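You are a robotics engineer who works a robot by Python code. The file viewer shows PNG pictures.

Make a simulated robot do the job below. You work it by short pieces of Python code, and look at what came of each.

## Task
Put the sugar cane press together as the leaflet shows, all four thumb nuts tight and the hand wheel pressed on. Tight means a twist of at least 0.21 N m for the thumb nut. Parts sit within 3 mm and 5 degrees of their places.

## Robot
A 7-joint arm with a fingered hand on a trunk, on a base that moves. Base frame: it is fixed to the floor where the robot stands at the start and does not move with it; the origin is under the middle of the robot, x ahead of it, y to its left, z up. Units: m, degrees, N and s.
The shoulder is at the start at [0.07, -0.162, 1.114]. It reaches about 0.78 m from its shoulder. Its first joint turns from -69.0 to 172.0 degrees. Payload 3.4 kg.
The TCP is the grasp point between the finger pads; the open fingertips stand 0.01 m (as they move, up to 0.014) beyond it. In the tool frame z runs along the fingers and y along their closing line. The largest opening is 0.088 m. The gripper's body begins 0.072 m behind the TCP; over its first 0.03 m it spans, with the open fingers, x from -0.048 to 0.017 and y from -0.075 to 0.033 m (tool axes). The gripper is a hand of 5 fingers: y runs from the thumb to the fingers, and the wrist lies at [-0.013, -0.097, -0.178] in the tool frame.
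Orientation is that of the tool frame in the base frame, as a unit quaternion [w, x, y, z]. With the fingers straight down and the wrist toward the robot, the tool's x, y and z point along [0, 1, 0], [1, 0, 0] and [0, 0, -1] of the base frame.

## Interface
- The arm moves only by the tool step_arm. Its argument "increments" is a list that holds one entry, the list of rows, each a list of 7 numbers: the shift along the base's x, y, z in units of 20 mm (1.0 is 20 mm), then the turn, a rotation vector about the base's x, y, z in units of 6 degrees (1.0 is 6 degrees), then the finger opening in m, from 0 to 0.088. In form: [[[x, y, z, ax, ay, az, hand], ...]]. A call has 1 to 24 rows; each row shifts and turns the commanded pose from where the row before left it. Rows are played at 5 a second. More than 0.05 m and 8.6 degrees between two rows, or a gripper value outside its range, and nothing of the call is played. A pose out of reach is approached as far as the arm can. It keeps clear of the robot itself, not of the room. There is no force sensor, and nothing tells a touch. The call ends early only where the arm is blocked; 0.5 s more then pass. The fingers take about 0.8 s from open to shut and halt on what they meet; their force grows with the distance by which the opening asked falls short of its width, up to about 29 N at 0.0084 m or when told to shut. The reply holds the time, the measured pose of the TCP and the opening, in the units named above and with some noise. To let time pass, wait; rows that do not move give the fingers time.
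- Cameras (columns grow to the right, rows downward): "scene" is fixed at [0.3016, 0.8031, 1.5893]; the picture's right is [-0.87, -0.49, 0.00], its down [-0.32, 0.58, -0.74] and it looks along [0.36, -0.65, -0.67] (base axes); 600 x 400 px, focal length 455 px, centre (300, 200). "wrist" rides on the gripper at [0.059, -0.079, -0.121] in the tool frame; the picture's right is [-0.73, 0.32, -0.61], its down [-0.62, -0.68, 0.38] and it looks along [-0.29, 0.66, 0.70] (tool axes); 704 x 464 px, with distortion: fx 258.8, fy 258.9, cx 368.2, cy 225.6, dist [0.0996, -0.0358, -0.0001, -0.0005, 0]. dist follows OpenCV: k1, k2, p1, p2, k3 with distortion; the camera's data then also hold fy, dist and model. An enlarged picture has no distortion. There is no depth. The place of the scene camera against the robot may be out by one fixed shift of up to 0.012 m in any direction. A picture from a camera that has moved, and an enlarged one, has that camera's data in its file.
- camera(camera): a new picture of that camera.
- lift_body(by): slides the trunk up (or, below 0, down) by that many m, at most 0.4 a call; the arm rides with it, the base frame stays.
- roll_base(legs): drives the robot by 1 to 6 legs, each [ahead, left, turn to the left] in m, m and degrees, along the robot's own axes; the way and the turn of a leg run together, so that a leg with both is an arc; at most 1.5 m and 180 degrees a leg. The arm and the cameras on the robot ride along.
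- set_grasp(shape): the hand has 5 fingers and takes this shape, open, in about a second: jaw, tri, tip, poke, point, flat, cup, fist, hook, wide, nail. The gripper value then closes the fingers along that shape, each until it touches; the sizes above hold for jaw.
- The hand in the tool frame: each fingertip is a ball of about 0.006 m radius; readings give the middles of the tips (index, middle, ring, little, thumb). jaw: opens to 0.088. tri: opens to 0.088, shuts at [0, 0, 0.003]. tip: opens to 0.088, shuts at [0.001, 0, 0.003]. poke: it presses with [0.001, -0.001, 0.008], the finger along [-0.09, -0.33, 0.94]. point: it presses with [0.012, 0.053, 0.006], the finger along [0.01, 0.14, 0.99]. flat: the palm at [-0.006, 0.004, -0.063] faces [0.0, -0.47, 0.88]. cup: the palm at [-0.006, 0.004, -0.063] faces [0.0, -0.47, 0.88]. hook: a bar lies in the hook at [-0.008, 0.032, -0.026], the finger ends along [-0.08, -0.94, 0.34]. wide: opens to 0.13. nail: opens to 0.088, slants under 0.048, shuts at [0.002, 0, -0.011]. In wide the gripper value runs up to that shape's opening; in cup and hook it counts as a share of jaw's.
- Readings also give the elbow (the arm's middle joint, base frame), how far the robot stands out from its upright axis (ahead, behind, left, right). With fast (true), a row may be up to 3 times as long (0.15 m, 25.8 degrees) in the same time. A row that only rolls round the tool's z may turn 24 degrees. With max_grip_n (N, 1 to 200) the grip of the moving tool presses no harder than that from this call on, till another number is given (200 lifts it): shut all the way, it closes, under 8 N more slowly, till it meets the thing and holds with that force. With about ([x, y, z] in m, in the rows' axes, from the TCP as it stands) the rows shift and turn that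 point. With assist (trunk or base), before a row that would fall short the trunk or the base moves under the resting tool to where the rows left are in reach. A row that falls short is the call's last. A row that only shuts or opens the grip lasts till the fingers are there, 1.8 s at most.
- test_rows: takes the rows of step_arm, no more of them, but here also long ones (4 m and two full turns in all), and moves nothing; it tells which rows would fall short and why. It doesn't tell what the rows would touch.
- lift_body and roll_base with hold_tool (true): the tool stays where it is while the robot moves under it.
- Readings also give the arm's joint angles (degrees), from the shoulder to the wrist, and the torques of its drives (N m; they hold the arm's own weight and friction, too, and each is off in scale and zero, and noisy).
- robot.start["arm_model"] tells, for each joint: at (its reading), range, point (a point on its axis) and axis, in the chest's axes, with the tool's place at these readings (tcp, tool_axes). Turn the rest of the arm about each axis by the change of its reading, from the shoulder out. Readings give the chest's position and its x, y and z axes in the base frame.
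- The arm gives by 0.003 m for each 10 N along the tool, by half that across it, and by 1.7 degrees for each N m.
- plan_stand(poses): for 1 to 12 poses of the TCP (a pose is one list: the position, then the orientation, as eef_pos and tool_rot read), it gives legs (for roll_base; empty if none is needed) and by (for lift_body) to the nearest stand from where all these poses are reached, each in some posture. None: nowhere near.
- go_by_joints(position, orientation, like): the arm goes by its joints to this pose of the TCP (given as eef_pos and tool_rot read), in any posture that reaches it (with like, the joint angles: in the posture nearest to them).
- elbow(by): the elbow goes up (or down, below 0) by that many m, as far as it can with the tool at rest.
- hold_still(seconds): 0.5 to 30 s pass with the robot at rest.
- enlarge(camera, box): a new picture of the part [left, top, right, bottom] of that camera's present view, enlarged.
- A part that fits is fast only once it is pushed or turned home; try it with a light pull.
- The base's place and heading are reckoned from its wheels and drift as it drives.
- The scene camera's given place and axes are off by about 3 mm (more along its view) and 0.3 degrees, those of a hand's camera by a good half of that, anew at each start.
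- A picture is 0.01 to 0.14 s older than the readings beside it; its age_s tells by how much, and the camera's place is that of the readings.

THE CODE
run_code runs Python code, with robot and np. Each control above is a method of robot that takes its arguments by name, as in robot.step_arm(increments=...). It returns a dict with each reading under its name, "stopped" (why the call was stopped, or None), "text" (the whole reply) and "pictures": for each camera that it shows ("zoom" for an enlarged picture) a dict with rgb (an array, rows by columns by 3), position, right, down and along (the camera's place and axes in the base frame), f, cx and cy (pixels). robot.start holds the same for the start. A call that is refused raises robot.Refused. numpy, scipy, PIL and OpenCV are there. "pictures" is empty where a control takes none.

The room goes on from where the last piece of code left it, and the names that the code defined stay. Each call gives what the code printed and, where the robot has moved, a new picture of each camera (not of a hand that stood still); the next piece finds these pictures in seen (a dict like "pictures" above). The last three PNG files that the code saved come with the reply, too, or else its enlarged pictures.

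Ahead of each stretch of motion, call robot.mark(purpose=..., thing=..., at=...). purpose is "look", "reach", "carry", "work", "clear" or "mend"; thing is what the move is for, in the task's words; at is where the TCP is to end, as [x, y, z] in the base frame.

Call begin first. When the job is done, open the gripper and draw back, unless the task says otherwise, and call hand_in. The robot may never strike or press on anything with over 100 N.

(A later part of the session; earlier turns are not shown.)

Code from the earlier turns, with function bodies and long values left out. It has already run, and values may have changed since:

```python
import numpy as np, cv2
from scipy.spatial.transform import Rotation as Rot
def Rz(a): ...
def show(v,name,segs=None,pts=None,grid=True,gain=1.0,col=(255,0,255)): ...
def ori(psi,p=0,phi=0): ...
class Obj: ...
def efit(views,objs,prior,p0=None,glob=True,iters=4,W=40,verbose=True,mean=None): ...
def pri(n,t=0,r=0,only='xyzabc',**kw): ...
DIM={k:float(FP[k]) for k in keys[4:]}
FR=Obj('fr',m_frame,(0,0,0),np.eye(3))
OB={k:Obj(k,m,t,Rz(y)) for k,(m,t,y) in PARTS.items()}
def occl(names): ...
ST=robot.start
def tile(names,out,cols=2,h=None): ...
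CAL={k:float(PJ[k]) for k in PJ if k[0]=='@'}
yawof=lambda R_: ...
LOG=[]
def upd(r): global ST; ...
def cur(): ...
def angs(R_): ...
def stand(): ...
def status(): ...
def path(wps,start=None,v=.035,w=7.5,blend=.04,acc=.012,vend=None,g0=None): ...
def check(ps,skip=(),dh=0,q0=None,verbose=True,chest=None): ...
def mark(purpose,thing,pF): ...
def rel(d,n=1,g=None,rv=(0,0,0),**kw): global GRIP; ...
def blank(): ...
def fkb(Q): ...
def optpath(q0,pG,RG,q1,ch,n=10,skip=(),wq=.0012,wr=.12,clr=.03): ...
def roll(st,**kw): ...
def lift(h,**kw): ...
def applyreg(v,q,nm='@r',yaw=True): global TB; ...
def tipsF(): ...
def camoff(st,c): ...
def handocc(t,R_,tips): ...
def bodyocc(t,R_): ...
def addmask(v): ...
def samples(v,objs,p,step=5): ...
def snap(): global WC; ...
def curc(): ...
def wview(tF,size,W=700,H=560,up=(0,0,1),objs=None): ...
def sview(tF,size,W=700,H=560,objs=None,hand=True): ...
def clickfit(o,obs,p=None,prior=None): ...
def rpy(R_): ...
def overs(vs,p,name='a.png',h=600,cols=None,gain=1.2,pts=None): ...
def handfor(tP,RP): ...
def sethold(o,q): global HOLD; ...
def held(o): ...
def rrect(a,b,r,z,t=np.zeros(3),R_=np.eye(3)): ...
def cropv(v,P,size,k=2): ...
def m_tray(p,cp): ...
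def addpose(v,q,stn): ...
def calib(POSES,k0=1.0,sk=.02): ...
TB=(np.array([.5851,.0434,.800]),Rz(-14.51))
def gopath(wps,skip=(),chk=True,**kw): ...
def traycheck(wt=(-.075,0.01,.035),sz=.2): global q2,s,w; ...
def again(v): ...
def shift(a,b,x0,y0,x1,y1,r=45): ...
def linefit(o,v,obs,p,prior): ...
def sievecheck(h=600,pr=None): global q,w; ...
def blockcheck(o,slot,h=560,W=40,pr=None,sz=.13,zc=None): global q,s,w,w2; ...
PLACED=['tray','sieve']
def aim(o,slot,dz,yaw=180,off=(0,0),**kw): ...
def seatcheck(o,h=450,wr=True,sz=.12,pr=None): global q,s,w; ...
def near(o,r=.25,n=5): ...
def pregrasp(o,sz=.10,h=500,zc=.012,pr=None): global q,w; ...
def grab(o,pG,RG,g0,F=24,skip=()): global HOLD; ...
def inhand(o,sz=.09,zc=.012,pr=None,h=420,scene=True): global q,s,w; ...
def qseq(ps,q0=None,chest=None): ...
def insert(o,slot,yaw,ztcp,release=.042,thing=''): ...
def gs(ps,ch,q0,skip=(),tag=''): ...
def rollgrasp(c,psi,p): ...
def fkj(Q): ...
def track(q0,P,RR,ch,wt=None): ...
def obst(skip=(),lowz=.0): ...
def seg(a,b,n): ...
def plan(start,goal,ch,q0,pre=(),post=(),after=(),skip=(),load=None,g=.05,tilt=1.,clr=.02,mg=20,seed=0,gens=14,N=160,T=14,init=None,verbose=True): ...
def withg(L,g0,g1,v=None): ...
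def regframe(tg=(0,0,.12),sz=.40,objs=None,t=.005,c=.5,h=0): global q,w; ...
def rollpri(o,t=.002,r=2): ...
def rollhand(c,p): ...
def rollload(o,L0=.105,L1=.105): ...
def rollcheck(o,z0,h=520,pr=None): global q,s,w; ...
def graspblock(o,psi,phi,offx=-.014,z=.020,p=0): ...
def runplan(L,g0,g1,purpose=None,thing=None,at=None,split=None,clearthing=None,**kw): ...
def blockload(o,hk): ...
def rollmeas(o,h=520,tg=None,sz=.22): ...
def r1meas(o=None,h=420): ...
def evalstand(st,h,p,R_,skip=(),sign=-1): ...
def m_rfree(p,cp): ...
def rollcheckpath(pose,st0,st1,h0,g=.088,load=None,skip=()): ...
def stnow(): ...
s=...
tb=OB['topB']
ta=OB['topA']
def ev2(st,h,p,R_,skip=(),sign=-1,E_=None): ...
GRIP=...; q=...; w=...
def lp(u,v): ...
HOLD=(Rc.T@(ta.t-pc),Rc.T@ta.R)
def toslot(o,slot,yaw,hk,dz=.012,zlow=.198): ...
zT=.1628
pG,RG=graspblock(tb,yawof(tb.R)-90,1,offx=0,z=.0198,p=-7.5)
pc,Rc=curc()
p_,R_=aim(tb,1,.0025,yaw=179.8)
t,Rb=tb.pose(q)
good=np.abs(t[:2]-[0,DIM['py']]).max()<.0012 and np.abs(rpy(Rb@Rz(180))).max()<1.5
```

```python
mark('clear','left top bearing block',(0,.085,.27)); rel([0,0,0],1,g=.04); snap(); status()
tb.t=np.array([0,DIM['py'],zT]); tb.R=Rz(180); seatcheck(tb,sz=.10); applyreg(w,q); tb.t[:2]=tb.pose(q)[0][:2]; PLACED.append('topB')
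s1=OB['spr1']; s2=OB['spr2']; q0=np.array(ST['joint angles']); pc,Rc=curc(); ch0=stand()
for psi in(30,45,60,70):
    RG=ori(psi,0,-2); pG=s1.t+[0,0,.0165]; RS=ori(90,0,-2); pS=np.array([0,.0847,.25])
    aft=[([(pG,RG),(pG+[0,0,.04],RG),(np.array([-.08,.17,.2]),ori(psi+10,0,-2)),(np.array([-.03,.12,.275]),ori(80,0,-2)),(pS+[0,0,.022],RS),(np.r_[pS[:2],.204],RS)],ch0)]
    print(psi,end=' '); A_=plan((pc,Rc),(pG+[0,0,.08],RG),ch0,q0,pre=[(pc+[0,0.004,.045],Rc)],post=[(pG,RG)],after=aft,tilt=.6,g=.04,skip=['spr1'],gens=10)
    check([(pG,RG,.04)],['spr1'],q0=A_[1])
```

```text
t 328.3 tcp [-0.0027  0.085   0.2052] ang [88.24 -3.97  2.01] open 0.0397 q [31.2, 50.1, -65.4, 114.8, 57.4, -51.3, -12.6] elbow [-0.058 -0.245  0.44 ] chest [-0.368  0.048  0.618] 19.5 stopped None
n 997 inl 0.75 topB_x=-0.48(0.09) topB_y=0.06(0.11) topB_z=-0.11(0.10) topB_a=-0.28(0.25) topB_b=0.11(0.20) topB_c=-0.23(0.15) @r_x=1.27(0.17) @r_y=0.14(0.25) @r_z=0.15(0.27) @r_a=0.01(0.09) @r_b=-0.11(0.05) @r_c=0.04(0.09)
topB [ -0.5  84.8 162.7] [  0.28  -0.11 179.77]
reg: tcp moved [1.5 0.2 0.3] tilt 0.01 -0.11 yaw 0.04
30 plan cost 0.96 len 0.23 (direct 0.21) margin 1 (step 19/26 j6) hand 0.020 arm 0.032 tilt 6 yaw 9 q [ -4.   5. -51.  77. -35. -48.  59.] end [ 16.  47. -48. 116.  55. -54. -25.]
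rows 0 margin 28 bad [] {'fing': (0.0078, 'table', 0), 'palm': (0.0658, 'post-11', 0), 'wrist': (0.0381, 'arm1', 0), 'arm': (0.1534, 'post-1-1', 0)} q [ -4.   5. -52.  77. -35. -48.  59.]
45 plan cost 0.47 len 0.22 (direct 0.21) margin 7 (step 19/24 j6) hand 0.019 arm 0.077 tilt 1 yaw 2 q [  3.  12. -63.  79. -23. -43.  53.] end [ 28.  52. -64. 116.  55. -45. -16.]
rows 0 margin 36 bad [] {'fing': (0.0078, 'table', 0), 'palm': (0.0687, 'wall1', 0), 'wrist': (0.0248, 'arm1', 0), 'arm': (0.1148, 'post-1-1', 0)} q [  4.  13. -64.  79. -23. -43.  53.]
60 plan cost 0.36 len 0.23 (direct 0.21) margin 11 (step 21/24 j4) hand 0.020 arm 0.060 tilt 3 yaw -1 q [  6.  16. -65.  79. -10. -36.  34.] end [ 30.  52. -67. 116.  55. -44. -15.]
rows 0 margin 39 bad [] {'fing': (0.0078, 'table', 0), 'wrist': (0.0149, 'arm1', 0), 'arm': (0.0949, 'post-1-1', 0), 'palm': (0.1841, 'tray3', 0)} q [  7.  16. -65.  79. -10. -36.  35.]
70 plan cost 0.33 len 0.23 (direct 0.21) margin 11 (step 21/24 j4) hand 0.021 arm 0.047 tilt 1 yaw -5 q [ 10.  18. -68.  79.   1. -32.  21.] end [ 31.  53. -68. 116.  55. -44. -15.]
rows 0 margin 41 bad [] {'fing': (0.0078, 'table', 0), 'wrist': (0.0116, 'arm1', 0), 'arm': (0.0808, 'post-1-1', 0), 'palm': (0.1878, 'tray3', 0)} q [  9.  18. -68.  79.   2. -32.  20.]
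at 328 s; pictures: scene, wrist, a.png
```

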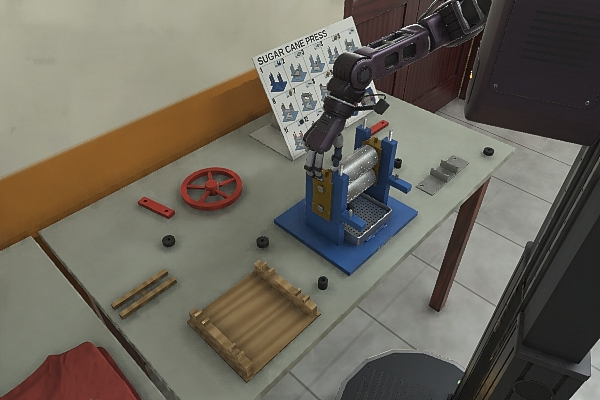

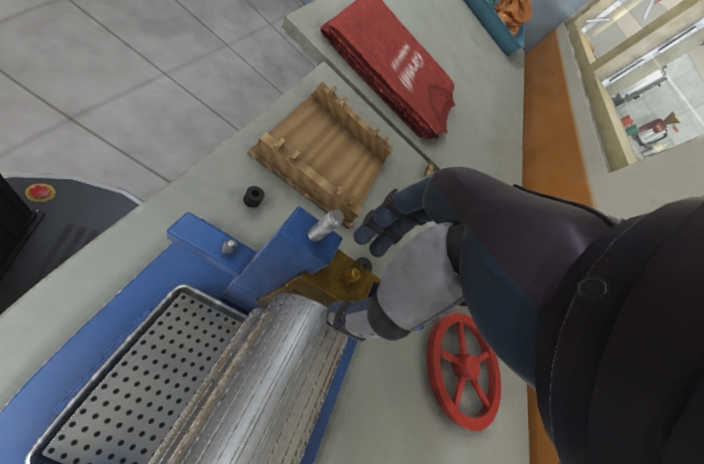

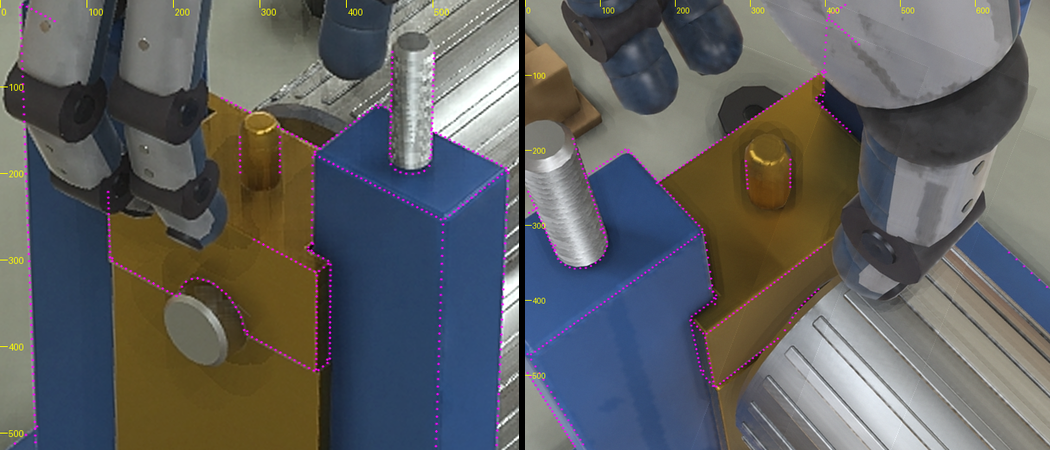

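```python
RG=ori(58,0,-4); pG=s1.t+[0,0,.0165]; RS=ori(90,0,-4)
aft=[([(pG,RG),(pG+[0,0,.04],RG),(np.array([-.07,.18,.2]),ori(68,0,-4)),(np.array([-.02,.12,.26]),ori(82,0,-4)),(pS+[0,0,.01],RS),(np.r_[pS[:2],.204],RS)],ch0)]
A_=plan((pc,Rc),(pG+[0,0,.08],RG),ch0,q0,pre=[(pc+[0,0.004,.045],Rc)],post=[(pG,RG)],after=aft,tilt=.6,g=.04,skip=['spr1'])
ps=path(withg(A_[0],.04,.04),start=curc(),v=.04,w=8.2); check(ps,['spr1'])
if runplan(A_[0][:-1],.04,.04,'reach','left rubber spring',pG,split=pc+[0,0.004,.045],clearthing='left top bearing block',blend=.02):
    pregrasp(s1,.06,h=450,pr={**pri('@r',.003,.12,z=.002)})
    w2=wview((-.08,.15,.03),.25,800,800,objs=[FR,s1]+occl(PLACED)); q2=efit([w2],None,{**pri('@r',.002,.12,z=.002),**pri('spr1',.002,0,'xy')},p0=CAL,W=30); overs([w2],q2,'b.png',h=450)
```

```text
plan cost 0.33 len 0.22 (direct 0.21) margin 13 (step 19/24 j6) hand 0.020 arm 0.067 tilt 2 yaw 1 q [  6.  15. -65.  79. -15. -38.  38.] end [ 30.  53. -68. 117.  51. -44. -13.]
rows 15 margin 20 bad [] {'fing': (0.0081, 'table', 15), 'wrist': (0.0189, 'arm1', 15), 'arm': (0.0827, 'stud-1-1', 9), 'palm': (0.0647, 'topB1', 9)} q [  6.  15. -66.  79. -15. -38.  39.]
           margin  20@8/12 j6 step  9 q4min 101  [  7.  21. -66. 101.  -9. -55.  34.]
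t 332.4 tcp [-0.0972  0.1946  0.0937] ang [58.18 -0.35 -3.62] open 0.0393 q [6.8, 20.2, -66.3, 100.6, -8.5, -54.7, 34.2] elbow [-0.176 -0.142  0.323] chest [-0.365  0.049  0.62 ] 19.5 stopped None
n 372 inl 0.78 @r_x=0.17(0.41) @r_y=-0.41(0.38) @r_z=0.99(0.31) @r_a=-0.02(0.09) @r_b=0.11(0.10) @r_c=-0.00(0.12)
reg: tcp moved [-0.1 -0.5  0.8] tilt -0.02 0.11 yaw -0.0
n 327 inl 0.89 @r_x=-0.67(0.43) @r_y=-0.38(0.52) @r_z=0.68(0.80) @r_a=0.01(0.11) @r_b=-0.04(0.10) @r_c=0.04(0.10) spr1_x=0.20(0.32) spr1_y=-0.08(0.34)
at 332 s; pictures: scene, wrist, a.png, b.png
```

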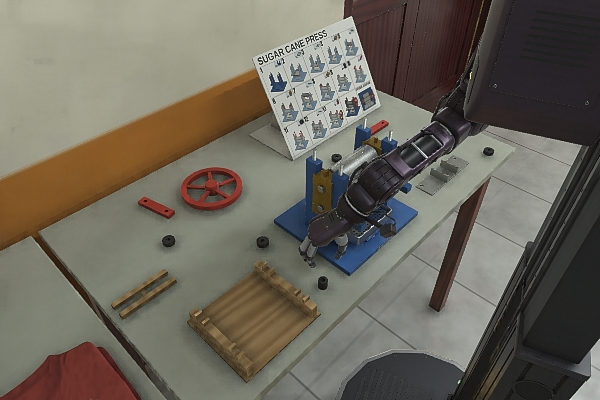

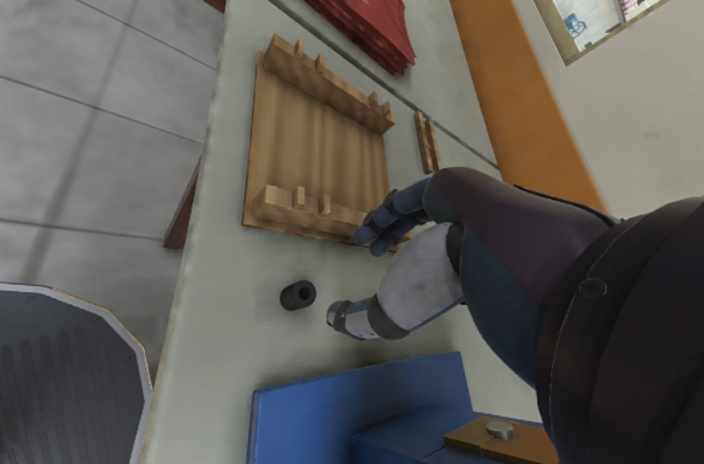

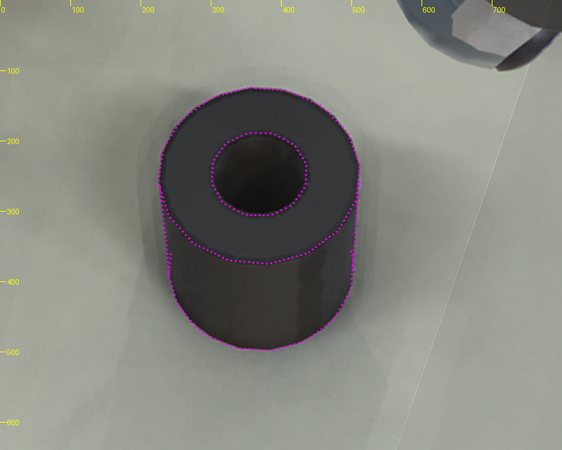

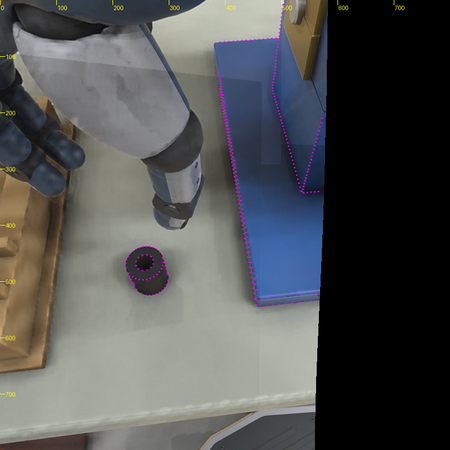

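```python
print(ST['fingertips']); pG=s1.t+[0,0,.0162]
grab(s1,pG,RG,.034,F=7); status()
mark('carry','left rubber spring',(0,DIM['py'],.204))
pc,Rc=curc(); gopath([(pc+[0,0,.03],Rc,0.)],chk=False,v=.016,acc=.008); inhand(s1,sz=.06,zc=.011,scene=True,pr=pri('spr1',.002,5,'xyzab'),h=480)
print(HOLD[1][:,2])
```

```text
[[0.0068, 0.0257, 0.0039], [-0.0089, 0.0259, 0.0035], [-0.0214, -0.0066, -0.0467], [-0.0312, -0.0068, -0.0519], [-0.0004, -0.0272, 0.0017]]
rows 7 margin 27 bad [] {'fing': (0.0078, 'table', 7), 'wrist': (0.0187, 'arm1', 7), 'arm': (0.1014, 'stud-1-1', 3), 'palm': (0.0762, 'lowB1', 6)} q [  6.  15. -66.  79. -16. -38.  39.]
  miss cam [1.3 0.1 1. ] eef [ 1.2  0.5 -0.1] deg [-0.07 -0.02 -0.38]
open 0.0123 [[0.0067, 0.0108, 0.0027], [-0.0081, 0.0079, 0.0044], [-0.0214, -0.0066, -0.0467], [-0.0309, -0.0053, -0.0514], [-0.0005, -0.018, 0.0031]]
t 336.4 tcp [-0.093   0.1943  0.0162] ang [57.68 -0.   -4.11] open 0.0123 q [5.4, 14.2, -64.6, 78.5, -15.6, -37.9, 38.1] elbow [-0.192 -0.112  0.315] chest [-0.365  0.048  0.621] 19.5 stopped None
  miss cam [-0.5 -1.  -0.4] eef [ 0.8 -0.2 -0.7] deg [-0.03  0.01  0.14]
n 380 inl 0.85 spr1_x=-0.40(0.46) spr1_y=-0.23(0.57) spr1_z=0.97(0.90) spr1_a=-1.93(0.20) spr1_b=-0.59(0.18) @r_x=-0.26(0.52) @r_y=0.00(0.62) @r_z=-0.24(0.90) @r_a=0.01(0.10) @r_b=-0.00(0.10) @r_c=0.00(0.10)
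reg: tcp moved [-0.3  0.  -0.2] tilt 0.01 -0.0 yaw 0.0
[-0.0955  0.1926  0.0305] [-1.97 -0.57  0.15] hold [ 0.0025 -0.0011  0.0159]
[-0.0444  0.0218 -0.9988]
at 337 s; pictures: scene, wrist, a.png
```

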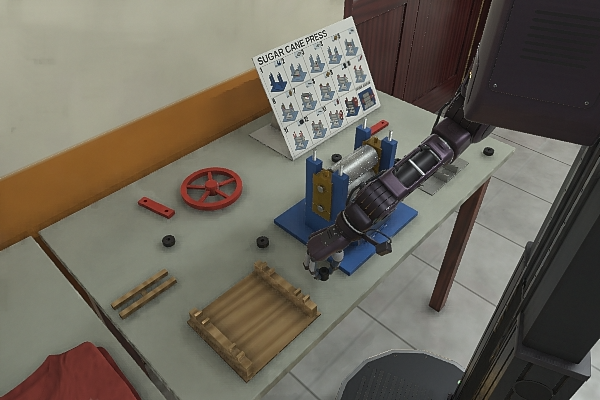

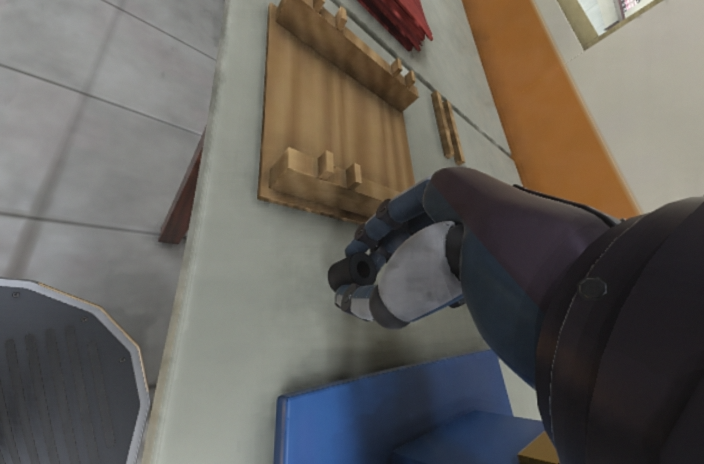

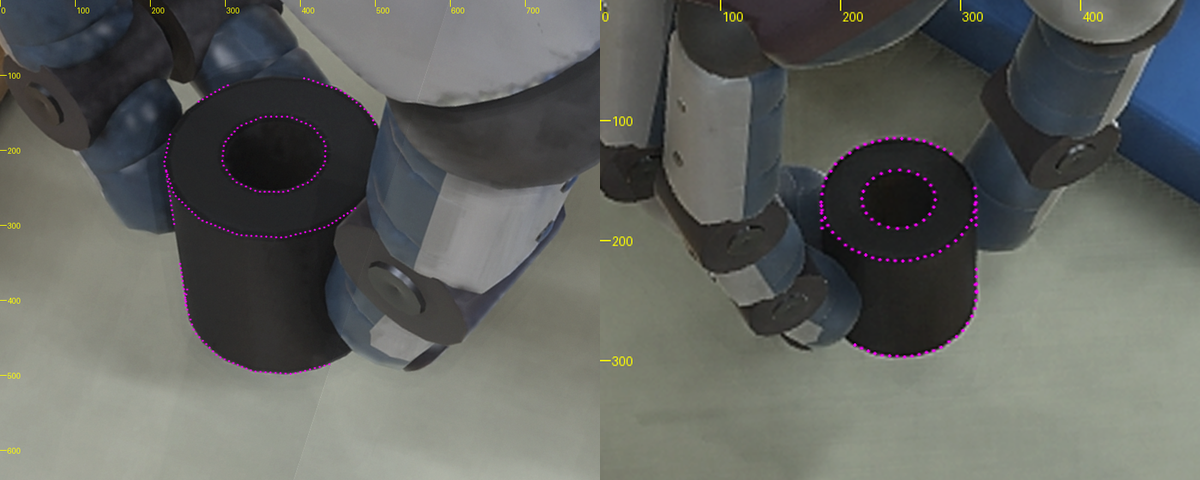

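```python
def handround(t,psi):
    R0_=HOLD[1].T; ax=np.cross(HOLD[1][:,2],[0,0,-1.]); a=np.linalg.norm(ax)
    Rt=Rot.from_rotvec(ax/a*np.arcsin(a) if a>1e-9 else np.zeros(3)).as_matrix()
    Rh=ori(psi)@Rt; return np.array(t)-Rh@HOLD[0],Rh
def rload(r,h): return np.array([(*(HOLD[0]+HOLD[1]@np.array([0,0,h/2])),max(r,h/2)*1.25)])
def pincheck(o,ref,tgt,h=480,sz=.075,W=35,pr=None,fitref=True):
    global w,w2,s,q
    oth=[OB[k] for k in PLACED if k[:3] in('top','mid','cap') and k!=o.n]; oc=occl([k for k in PLACED if k[:3] not in('top','mid','cap') and k!=o.n])
    c=(o.t+tgt)/2+[0,0,.004]
    w=wview(c+[-.004,0,0],sz,950,850,objs=[FR,o]+oth+oc); w2=wview((tgt[0]*.5,tgt[1]*.5,.13),.36,900,900,objs=[FR]+occl([o.n])+occl([k for k in PLACED if k!=o.n]))
    s=sview(c,.11,620,540,objs=[FR,o]+oth+oc); s['cg']=s['cg']+[('@q',np.eye(3))]
    P={**pri('@r',.002,.15,c=.25),**pri('@q',.0005,0),**(pr or pri(o.n,.002,2,'xyzab'))}
    if ref is not None and fitref: P.update(pri(ref.n,.0004,0,'xy'))
    q=efit([w2,w,s],None,P,p0=CAL,W=W); t,R_=o.pose(q)
    tg=np.array(tgt,float)
    if ref is not None and fitref: tg[:2]+=ref.pose(q)[0][:2]-ref.t[:2]
    print('offset',((t-tg)*1000).round(2),'axis',np.degrees(R_[:2,2]).round(2)); overs([w,s],q,h=h); return t-tg,tg
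zP=zT+DIM['ht']+.0135; tgt=np.r_[tb.t[:2],zP]
p_,R_=handround(tgt+[0,0,.009],90); print(p_,angs(R_)); top=(p_+[0,0.004,.03],R_)
B_=plan(curc(),top,stand(),np.array(ST['joint angles']),post=[(p_,R_),(p_-[0,0,.022],R_)],skip=[s1.n],load=rload(.0103,.0214),tilt=.3,clr=.016,g=.02)
if runplan(B_[0][:-1],0,0,v=.032,w=6,acc=.008,blend=.02): held(s1); d,tg=pincheck(s1,tb,tgt)
```

```text
[0.0013 0.0856 0.2258] [90.03  1.25 -2.55]
plan cost 0.28 len 0.26 (direct 0.25) margin 20 (step 13/16 j4) hand 0.016 arm 0.073 tilt 0 yaw -1 q [ 34.  54. -73. 115.  54. -39. -13.] end [ 34.  54. -73. 115.  54. -39. -13.]
           margin  21@13/16 j4 step  8 q4min  88  [ 33.  55. -69. 119.  55. -44. -13.]
t 341.1 tcp [0.0031 0.0863 0.2255] ang [90.1   1.21 -2.4 ] open 0.0115 q [37.5, 55.1, -74.0, 118.9, 55.0, -41.4, -10.3] elbow [-0.047 -0.262  0.465] chest [-0.366  0.047  0.619] 19.5 stopped None
n 1845 inl 0.79 @r_x=0.47(0.14) @r_y=-0.48(0.23) @r_z=-0.37(0.17) @r_a=-0.16(0.07) @r_b=-0.11(0.04) @r_c=0.19(0.07) @q_x=-0.02(0.23) @q_y=0.16(0.29) @q_z=0.03(0.29) spr1_x=0.34(0.07) spr1_y=-0.42(0.09) spr1_z=-0.87(0.08) spr1_a=-0.06(0.22) spr1_b=0.10(0.17) topB_x=0.19(0.05) topB_y=0.18(0.06)
offset [ 1.2  -0.45  7.47] axis [ 0.39 -0.02]
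at 341 s; pictures: scene, wrist, a.png
```

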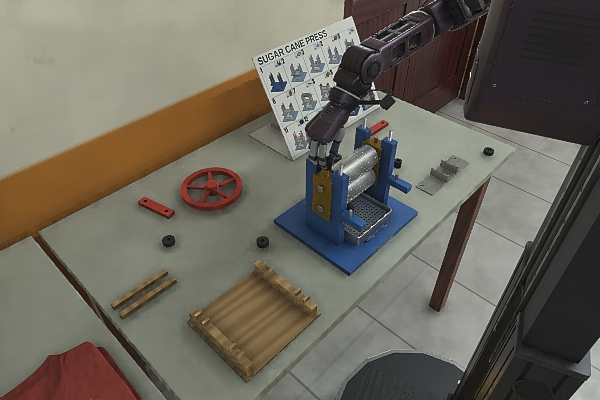

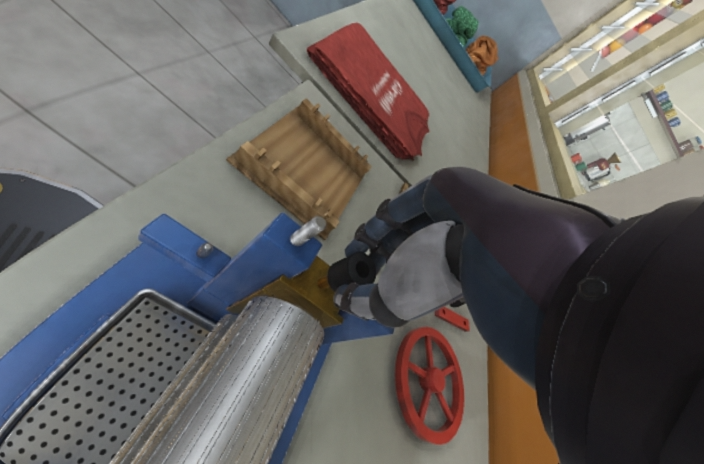

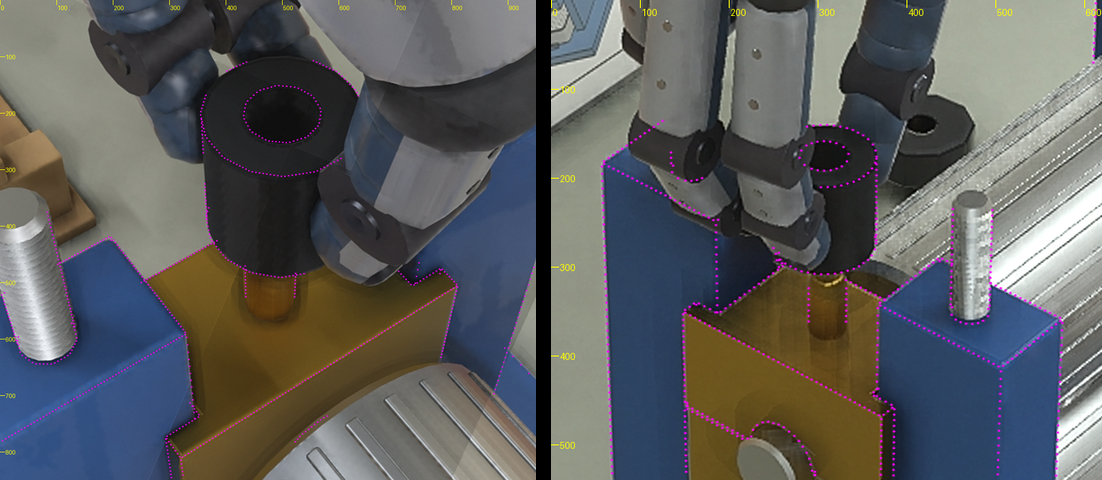

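```python
applyreg(w,q); sethold(s1,q); tb.t[:2]=tg[:2]; tgt=tg
def rows(ds,g=None,**kw):
    global GRIP
    g=GRIP if g is None else g
    R=[[*map(float,TB[1]@np.array(d[:3],float)/.02),*map(float,TB[1]@np.array(d[3:6] if len(d)>3 else (0,0,0),float)/6),float(d[6]) if len(d)>6 else g] for d in ds]
    r=upd(robot.step_arm(increments=[R],**kw)); GRIP=R[-1][6]; LOG.append((r['time_s'],cur(),r['joint torques']))
    if r['stopped']: print('STOPPED',r['stopped'],r['text'][:300])
    snap(); return r
tq=np.array(ST['joint torques'])
rows([(-d[0],-d[1],-.003),(0,0,-.003),(0,0,-.003),(0,0,-(d[2]+.004-.009))]); print('dtq',np.array(ST['joint torques'])-tq); held(s1); d,tg=pincheck(s1,tb,tgt,h=420)
```

```text
reg: tcp moved [ 0.4 -0.6 -0.5] tilt -0.16 -0.11 yaw 0.19
dtq [-0.04  0.62 -0.13 -0.15  0.14 -0.01 -0.02]
n 1784 inl 0.76 @r_x=-1.14(0.15) @r_y=0.02(0.24) @r_z=-0.19(0.18) @r_a=0.08(0.08) @r_b=-0.14(0.05) @r_c=0.03(0.08) @q_x=-0.10(0.23) @q_y=0.23(0.28) @q_z=0.04(0.30) spr1_x=-0.78(0.07) spr1_y=0.45(0.09) spr1_z=-0.20(0.09) spr1_a=0.16(0.22) spr1_b=0.04(0.18) topB_x=-0.14(0.06) topB_y=0.15(0.06)
offset [-0.29 -0.31 -3.33] axis [ 0.37 -0.06]
at 342 s; pictures: scene, wrist, a.png
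```

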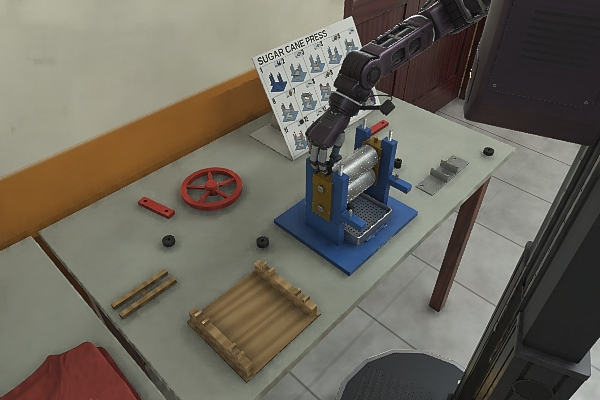

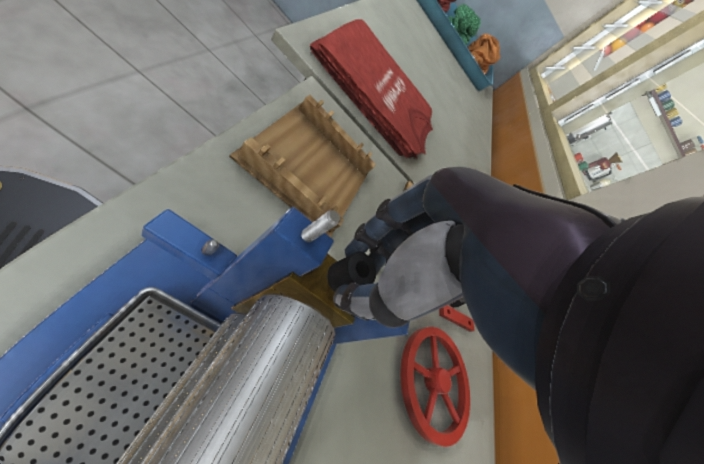

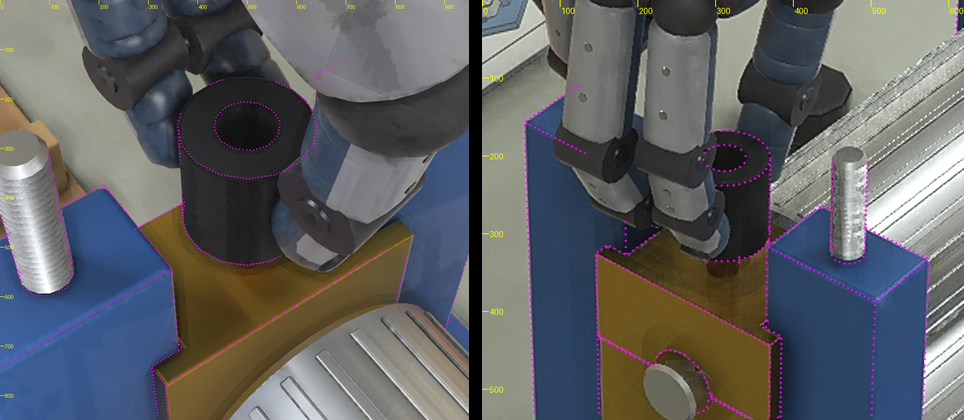

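```python
applyreg(w,q); sethold(s1,q)
rows([(.0002,.0003,-.004),(0,0,-.004),(0,0,-.0027)])
mark('clear','left rubber spring',(0,.085,.26)); rel([0,0,0],1,g=.036); snap(); status()
s1.t=np.r_[tb.t[:2],zT+DIM['ht']]; s1.R=np.eye(3); d,_=pincheck(s1,None,s1.t,h=420); applyreg(w,q); s1.t=s1.pose(q)[0]; PLACED.append('spr1')
q0=np.array(ST['joint angles']); pc,Rc=curc(); ch0=stand()
for psi in(50,70,90):
    RG=ori(psi,0,-3); pG=s2.t+[0,0,.0162]; RS=ori(90,0,-3); pS=np.array([0,-.0847,.25])
    aft=[([(pG,RG),(pG+[0,0,.04],RG),(np.array([.02,-.2,.2]),ori((psi+90)/2,0,-2)),(np.array([0,-.12,.26]),ori(88,0,-2)),(pS+[0,0,.01],RS),(np.r_[pS[:2],.204],RS)],ch0)]
    print(psi,end=' '); A_=plan((pc,Rc),(pG+[0,0,.08],RG),ch0,q0,pre=[(pc+[0,0.0,.04],Rc)],post=[(pG,RG)],after=aft,tilt=.6,g=.04,skip=['spr2'],gens=10)
    check([(pG,RG,.04)],['spr2'],q0=A_[1])
```

```text
reg: tcp moved [-0.9  0.2  0.1] tilt 0.08 -0.14 yaw 0.03
t 344.5 tcp [0.0016 0.0866 0.2028] ang [90.32  1.32 -2.38] open 0.0347 q [35.7, 53.5, -74.9, 115.4, 53.7, -39.0, -11.7] elbow [-0.048 -0.257  0.456] chest [-0.366  0.045  0.619] 19.7 stopped None
n 1903 inl 0.69 @r_x=0.52(0.14) @r_y=0.03(0.21) @r_z=0.56(0.16) @r_a=0.06(0.07) @r_b=-0.12(0.04) @r_c=-0.00(0.07) @q_x=-0.05(0.23) @q_y=0.19(0.28) @q_z=0.09(0.30) spr1_x=-0.43(0.06) spr1_y=0.04(0.07) spr1_z=0.22(0.08) spr1_a=-0.84(0.18) spr1_b=0.97(0.16)
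offset [-0.43  0.04  0.22] axis [0.97 0.84]
reg: tcp moved [0.8 0.2 0.8] tilt 0.06 -0.12 yaw -0.0
50 plan cost 0.62 len 0.44 (direct 0.38) margin 19 (step 1/24 j4) hand 0.021 arm 0.152 tilt 10 yaw -11 q [  0.  55. -55.  49.  -2.  28.  46.] end [ -1.  77. -43. 115. -91.  29. 123.]
rows 0 margin 47 bad [] {'fing': (0.0077, 'table', 0), 'palm': (0.107, 'r21', 0), 'wrist': (0.1894, 'stud-1-1', 0)} q [  0.  55. -56.  49.  -2.  28.  46.]
70 plan cost 0.66 len 0.46 (direct 0.38) margin 20 (step 2/24 j4) hand 0.022 arm 0.153 tilt 17 yaw -15 q [ 15.  52. -80.  33.   2.  46.  36.] end [ 35.  81. -84. 115. -86.  20. 122.]
rows 0 margin 30 bad [] {'fing': (0.0077, 'table', 0), 'palm': (0.1046, 'r21', 0), 'wrist': (0.1897, 'nut10', 0)} q [ 15.  52. -80.  32.   2.  46.  36.]
90 plan cost 18.41 len 0.69 (direct 0.38) margin -7 (step 10/24 j4) hand 0.021 arm 0.114 tilt 4 yaw -46 q [  16.   42.  -44.   13.  131.  -68. -146.] end [-13.  72. -26. 115.  86. -36. -57.]
rows 0 margin 99 bad [0] {'fing': (0.0077, 'table', 0), 'palm': (0.105, 'r21', 0), 'wrist': (0.1766, 'nut10', 0)} q [  16.   42.  -44.   13.  131.  -68. -146.]
at 345 s; pictures: scene, wrist, a.png
```

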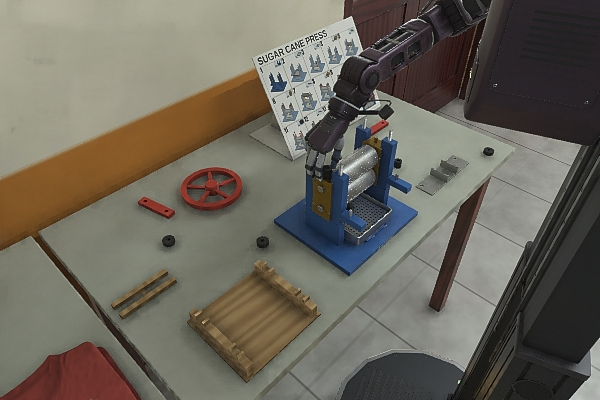

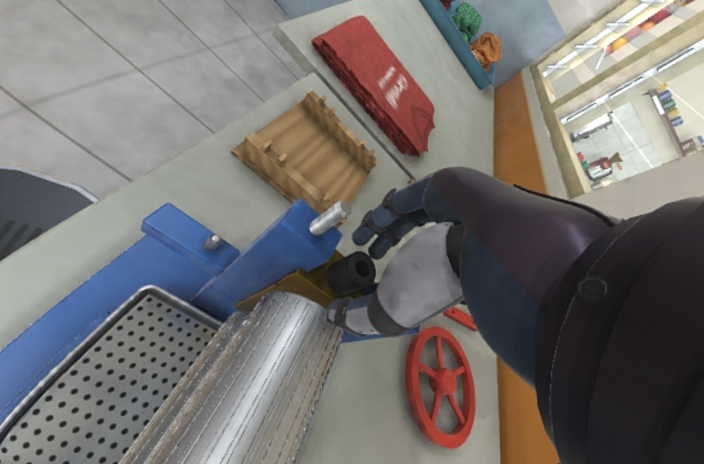

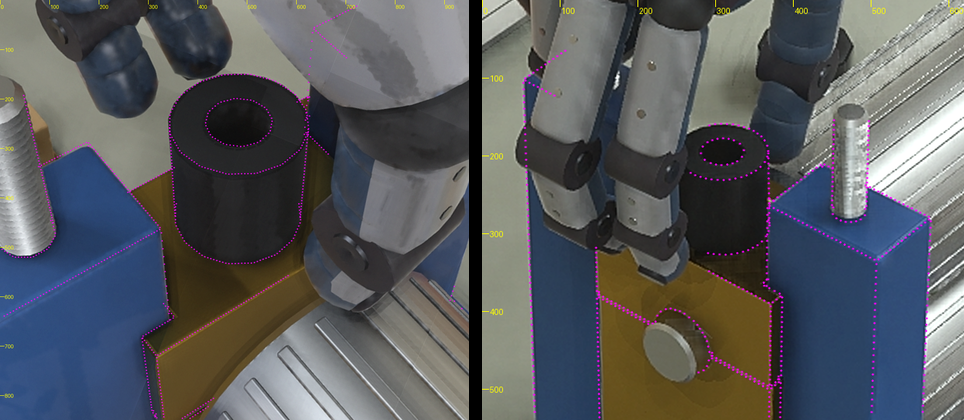

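```python
for psi in(0,15,30):
    RG=ori(psi,0,-3); pG=s2.t+[0,0,.0162]; RS=ori(90,0,-3); pS=np.array([0,-.0847,.25])
    aft=[([(pG,RG),(pG+[0,0,.04],RG),(np.array([.02,-.21,.2]),ori(psi*.7+27,0,-2)),(np.array([0,-.13,.26]),ori(75,0,-2)),(pS+[0,0,.01],RS),(np.r_[pS[:2],.204],RS)],ch0)]
    print(psi,end=' '); A_=plan((pc,Rc),(pG+[0,0,.08],RG),ch0,q0,pre=[(pc+[0,0.0,.04],Rc)],post=[(pG,RG)],after=aft,tilt=.6,g=.04,skip=['spr2'],gens=10)
    ps=path(withg(A_[0],.04,.04),start=curc(),v=.04,w=8.2); gs(ps,stand(),q0); check(ps,['spr2'])
blank()
```

```text
0 plan cost 0.87 len 0.52 (direct 0.38) margin 20 (step 25/28 j4) hand 0.015 arm 0.117 tilt 6 yaw -20 q [-17.  51. -32.  71. -26. -18.  97.] end [-17.  69. -19. 115. -96.  40. 122.]
           margin  23@2/27 j4 step  8 q4min  71  [-19.  48. -26.  71. -21. -17.  88.]
rows 27 margin 23 bad [] {'fing': (0.0075, 'spr10', 0), 'wrist': (0.0189, 'stud1-1', 17), 'arm': (0.3778, 'feed2', 0), 'palm': (0.3948, 'wallback', 5)} q [-12.  55. -43.  71. -33. -21. 112.]
15 plan cost 0.93 len 0.47 (direct 0.38) margin 12 (step 4/27 j6) hand 0.013 arm 0.131 tilt 26 yaw -3 q [-17.  51. -29.  66. -46.  -4. 105.] end [-17.  69. -19. 115. -96.  40. 122.]
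           margin  14@8/26 j6 step 23 q4min  66  [-18.  50. -26.  66. -27.  -3.  83.]
rows 26 margin 14 bad [] {'fing': (0.0075, 'spr10', 0), 'wrist': (0.0672, 'stud1-1', 18), 'arm': (0.3778, 'feed2', 0), 'palm': (0.3302, 'wallback', 14)} q [-18.  49. -25.  66. -16.  -3.  71.]
30 plan cost 0.62 len 0.49 (direct 0.38) margin 20 (step 1/26 j4) hand 0.018 arm 0.141 tilt 10 yaw -7 q [  9.  60. -80.  60.  72.  20.   3.] end [ 11.  79. -56. 115.  91. -26. -57.]
           margin  20@4/23 j4 step  9 q4min  60  [ 14.  61. -90.  60.  79.  23.   1.]
rows 23 margin 20 bad [] {'fing': (0.0075, 'spr10', 0), 'wrist': (0.0974, 'r21', 22), 'arm': (0.3778, 'feed2', 0), 'palm': (0.0878, 'r21', 19)} q [ 10.  60. -83.  60.  74.  21.   2.]
at 345 s; pictures: z.png
```

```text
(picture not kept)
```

```python
psi=30; RG=ori(psi,0,-3); pG=s2.t+[0,0,.0162]
aft=[([(pG,RG),(pG+[0,0,.04],RG),(np.array([.02,-.21,.2]),ori(psi*.7+27,0,-2)),(np.array([0,-.13,.26]),ori(75,0,-2)),(pS+[0,0,.01],RS),(np.r_[pS[:2],.204],RS)],ch0)]
A_=plan((pc,Rc),(pG+[0,0,.08],RG),ch0,q0,pre=[(pc+[0,0.0,.045],Rc)],post=[(pG,RG)],after=aft,tilt=.5,g=.04,skip=['spr2'],clr=.022)
ps=path(withg(A_[0],.036,.04),start=curc(),v=.04,w=8.2); check(ps,['spr2'])
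if runplan(A_[0][:-1],.036,.04,'reach','right rubber spring',pG,split=pc+[0,0.0,.045],clearthing='left rubber spring',blend=.02):
    pregrasp(s2,.06,h=400,pr={**pri('@r',.003,.12,z=.002)})
```

```text
plan cost 0.59 len 0.47 (direct 0.38) margin 18 (step 2/26 j4) hand 0.020 arm 0.140 tilt 7 yaw 4 q [ 12.  60. -87.  60.  77.  23.   1.] end [ 17.  80. -64. 115.  92. -24. -57.]
rows 24 margin 18 bad [17] {'fing': (0.0075, 'spr10', 0), 'wrist': (0.0974, 'r21', 23), 'arm': (0.3778, 'feed2', 0), 'palm': (0.0808, 'r21', 20)} q [-19.  41.  -6.  60. 108. -20. -80.]
           margin   1@15/21 j3 step 74 q4min  85  [  47.   74. -129.   85.  105.   29.  -18.]
t 350.6 tcp [ 0.0314 -0.2654  0.0977] ang [30.11  0.23 -2.98] open 0.0377 q [4.7, 76.6, -74.6, 85.3, 100.0, 17.2, -25.5] elbow [-0.129 -0.353  0.523] chest [-0.365  0.044  0.62 ] 19.7 stopped None
n 381 inl 0.90 @r_x=-0.20(0.39) @r_y=1.15(0.38) @r_z=-2.44(0.31) @r_a=-0.01(0.09) @r_b=0.03(0.10) @r_c=0.01(0.12)
reg: tcp moved [-0.3  1.1 -2.5] tilt -0.01 0.03 yaw 0.01
at 351 s; pictures: scene, wrist, a.png
```

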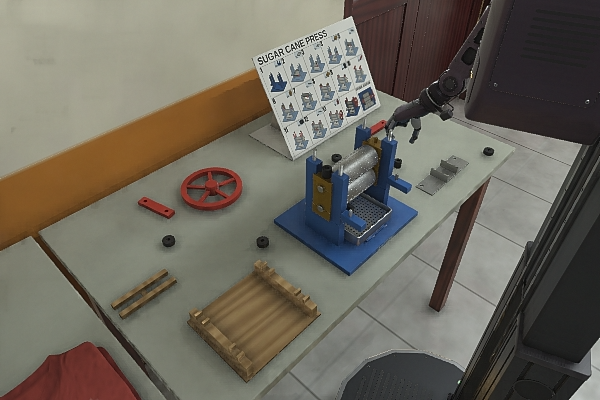

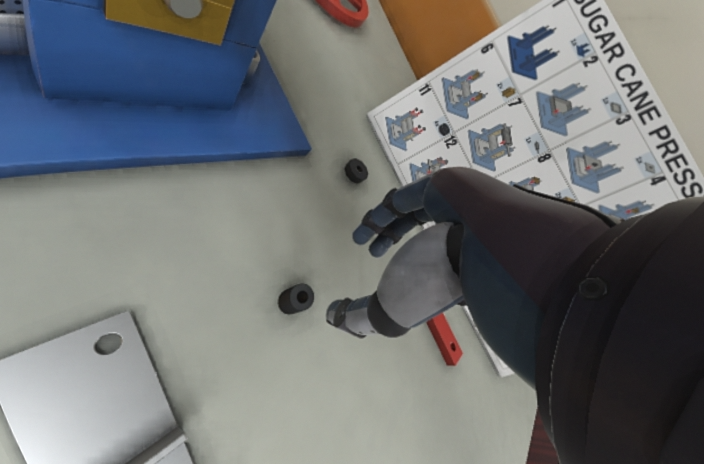

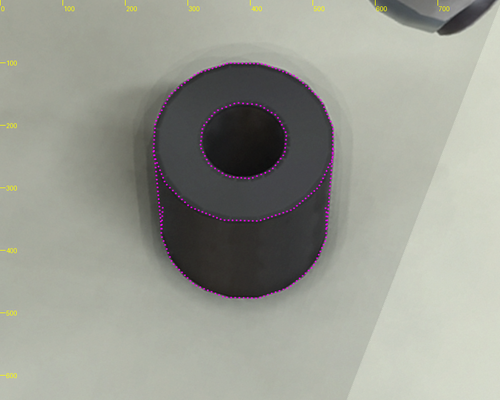

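```python
grab(s2,pG,RG,.034,F=7); status()
mark('carry','right rubber spring',(0,-DIM['py'],.204))
pc,Rc=curc(); gopath([(pc+[0,0,.03],Rc,0.)],chk=False,v=.016,acc=.008); inhand(s2,sz=.06,zc=.011,scene=False,pr=pri('spr2',.0015,5,'xyzab',z=.0007),h=300)
print(HOLD[1][:,2])
if np.abs(HOLD[1][:2,2]).max()<.15:
    ta.t[:2]=[-.0004,-.0851]; tgt=np.r_[ta.t[:2],zP]
    p_,R_=handround(tgt+[0,0,.009],90); print(p_,angs(R_)); top=(p_+[0,-0.004,.03],R_)
    B_=plan(curc(),top,stand(),np.array(ST['joint angles']),post=[(p_,R_),(p_-[0,0,.022],R_)],skip=[s2.n],load=rload(.0103,.0214),tilt=.3,clr=.016,g=.02)
    if runplan(B_[0][:-1],0,0,v=.032,w=6,acc=.008,blend=.02): held(s2); d,tg=pincheck(s2,ta,tgt)
```

```text
rows 7 margin 58 bad [] {'fing': (0.0077, 'table', 7), 'wrist': (0.0974, 'r21', 5), 'palm': (0.0867, 'r21', 0)} q [ 13.  61. -88.  61.  78.  23.   0.]
  miss cam [ 0.4  1.  -2.5] eef [-0.3  0.5 -1.2] deg [-0.3   0.   -0.27]
open 0.0122 [[0.0083, 0.0127, 0.0044], [-0.0065, 0.0129, 0.0025], [-0.022, -0.0048, -0.0497], [-0.0312, -0.0064, -0.053], [-0.0002, -0.0128, 0.0037]]
t 353.9 tcp [ 0.0324 -0.265   0.0152] ang [29.78 -0.06 -3.35] open 0.0122 q [8.6, 60.6, -80.3, 60.7, 75.1, 20.0, -0.4] elbow [-0.13  -0.31   0.443] chest [-0.366  0.045  0.618] 19.7 stopped None
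  miss cam [-1.4 -1.9 -0.2] eef [-1.5 -0.5 -1.3] deg [-0.04  0.06 -0.04]
n 223 inl 0.76 spr2_x=1.64(0.21) spr2_y=1.36(0.06) spr2_z=-2.75(0.24) spr2_a=-0.90(0.20) spr2_b=2.88(0.22)
[ 0.033  -0.2656  0.0271] [-0.94  2.94 -0.06] hold [0.001  0.0015 0.0165]
[-0.0683  0.0486 -0.9965]
[-0.0006 -0.0874  0.2261] [90.1   2.78 -3.92]
plan cost 0.35 len 0.30 (direct 0.28) margin 22 (step 13/16 j4) hand 0.016 arm 0.161 tilt 1 yaw -7 q [ 20.  81. -69. 114. 103. -20. -69.] end [ 20.  81. -69. 114. 103. -20. -69.]
           margin   0@22/23 j1 step 48 q4min  69  [-23.  75. -15. 118.  93. -34. -62.]
t 360.2 tcp [-0.0008 -0.0862  0.2265] ang [90.15  2.9  -3.92] open 0.0121 q [22.8, 84.2, -69.8, 117.8, 101.9, -20.7, -65.5] elbow [-0.115 -0.357  0.57 ] chest [-0.366  0.046  0.618] 19.7 stopped None
n 2524 inl 0.82 @r_x=0.02(0.11) @r_y=-1.38(0.13) @r_z=2.19(0.13) @r_a=-0.04(0.04) @r_b=-0.10(0.04) @r_c=-0.10(0.03) @q_x=-0.01(0.22) @q_y=0.21(0.34) @q_z=-0.09(0.27) spr2_x=1.64(0.07) spr2_y=-1.18(0.11) spr2_z=1.98(0.10) spr2_a=1.46(0.23) spr2_b=-2.87(0.18) topA_x=0.08(0.05) topA_y=0.07(0.05)
offset [ 0.98  0.1  10.76] axis [-2.76 -1.58]
at 360 s; pictures: scene, wrist, a.png
```

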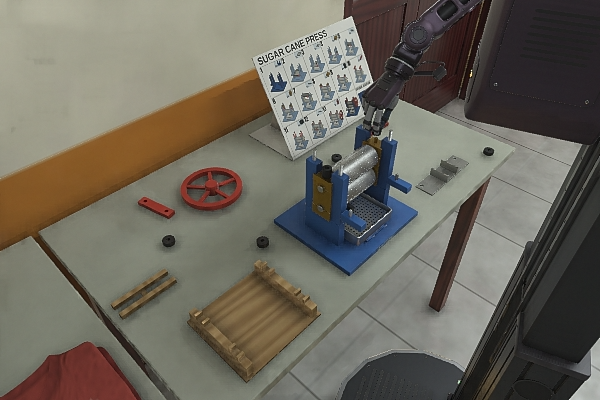

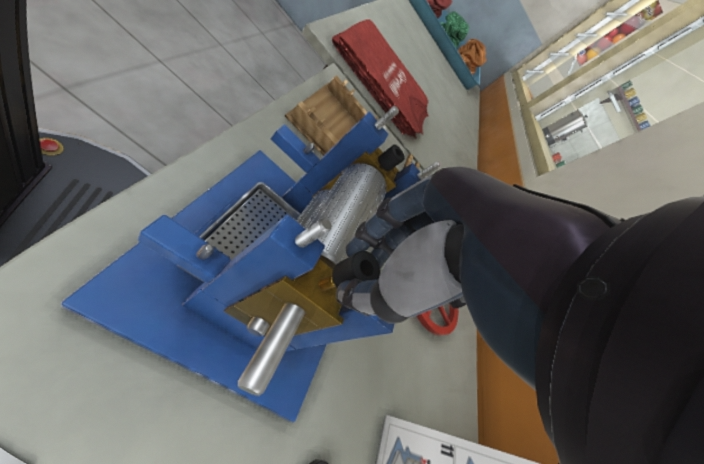

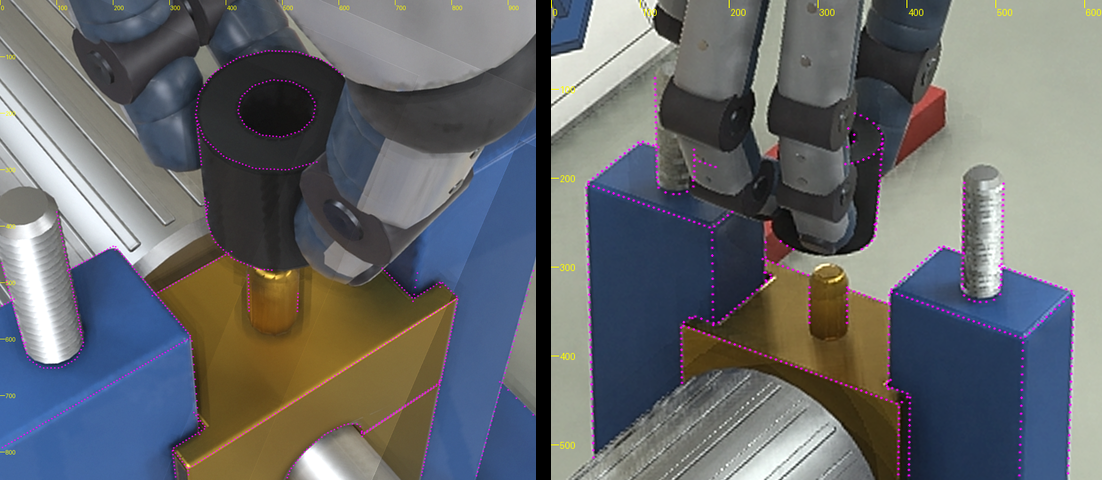

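```python
applyreg(w,q); sethold(s2,q); ta.t[:2]=tg[:2]; tgt=tg
p_,R_=handround(tgt+[0,0,.003],90); print(angs(R_))
gopath([(p_,R_,0.),(p_-[0,0,.007],R_,0.)],chk=False,v=.004,acc=.003,blend=.001); held(s2); d,tg=pincheck(s2,ta,tgt,h=420)
```

```text
reg: tcp moved [ 0.4 -1.6  2.3] tilt -0.04 -0.1 yaw -0.1
[90.01  1.33 -1.04]
  miss cam [1.5 1.1 3.5] eef [2.  0.2 3.7] deg [ 0.23 -0.39  0.01]
n 2440 inl 0.79 @r_x=0.02(0.10) @r_y=0.14(0.13) @r_z=-0.10(0.13) @r_a=-0.08(0.04) @r_b=-0.06(0.04) @r_c=0.07(0.03) @q_x=-0.03(0.21) @q_y=0.22(0.34) @q_z=-0.02(0.27) spr2_x=-0.28(0.07) spr2_y=0.06(0.11) spr2_z=0.97(0.10) spr2_a=-0.79(0.26) spr2_b=0.93(0.18) topA_x=-0.12(0.05) topA_y=0.01(0.05)
offset [1.48 1.22 0.5 ] axis [0.54 0.56]
at 361 s; pictures: scene, wrist, a.png
```

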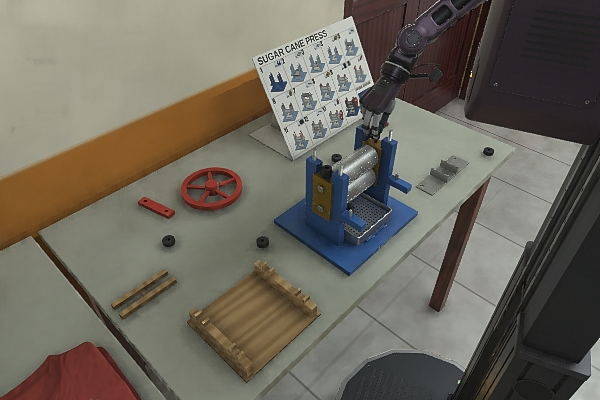

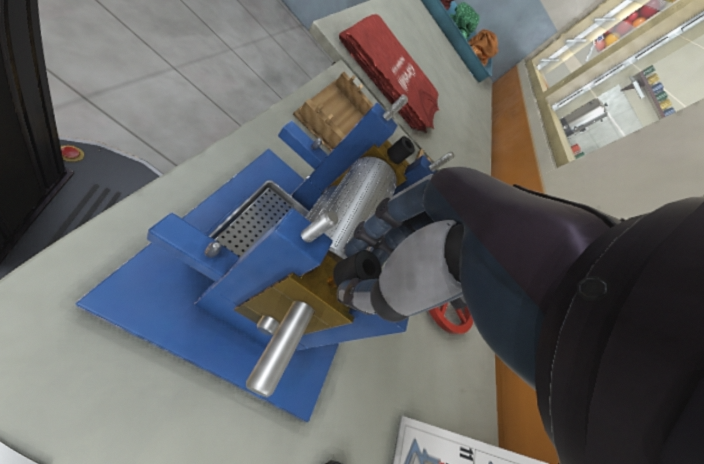

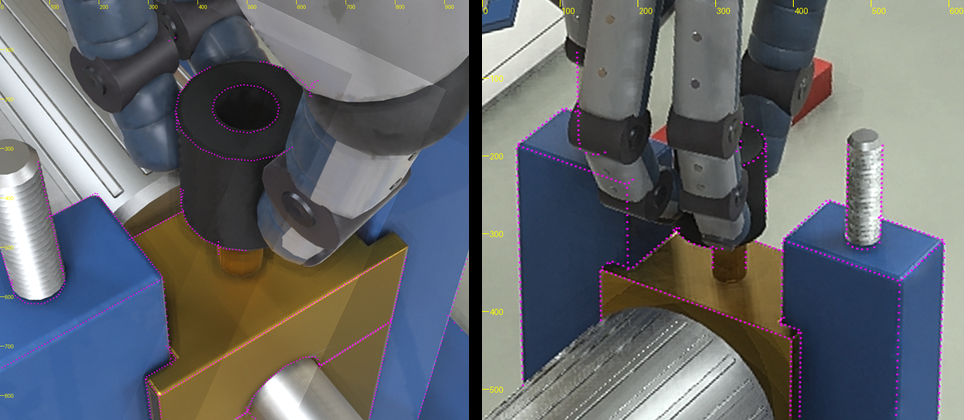

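```python
applyreg(w,q); sethold(s2,q); mark('mend','right rubber spring',(0,-DIM['py'],.204))
rows([(0,0,.004),(-d[0],-d[1],.0015)]); held(s2); d,tg=pincheck(s2,ta,tgt,h=420)
```

```text
reg: tcp moved [ 0.   0.  -0.2] tilt -0.08 -0.06 yaw 0.07
n 2452 inl 0.81 @r_x=-0.44(0.11) @r_y=0.03(0.13) @r_z=-0.27(0.13) @r_a=-0.03(0.04) @r_b=-0.07(0.04) @r_c=0.00(0.03) @q_x=-0.06(0.21) @q_y=0.23(0.34) @q_z=-0.07(0.27) spr2_x=-0.25(0.07) spr2_y=0.20(0.10) spr2_z=-1.57(0.09) spr2_a=0.19(0.24) spr2_b=-0.36(0.18) topA_x=-0.07(0.05) topA_y=-0.01(0.05)
offset [-0.53 -0.15  1.75] axis [0.29 0.48]
at 362 s; pictures: scene, wrist, a.png
```

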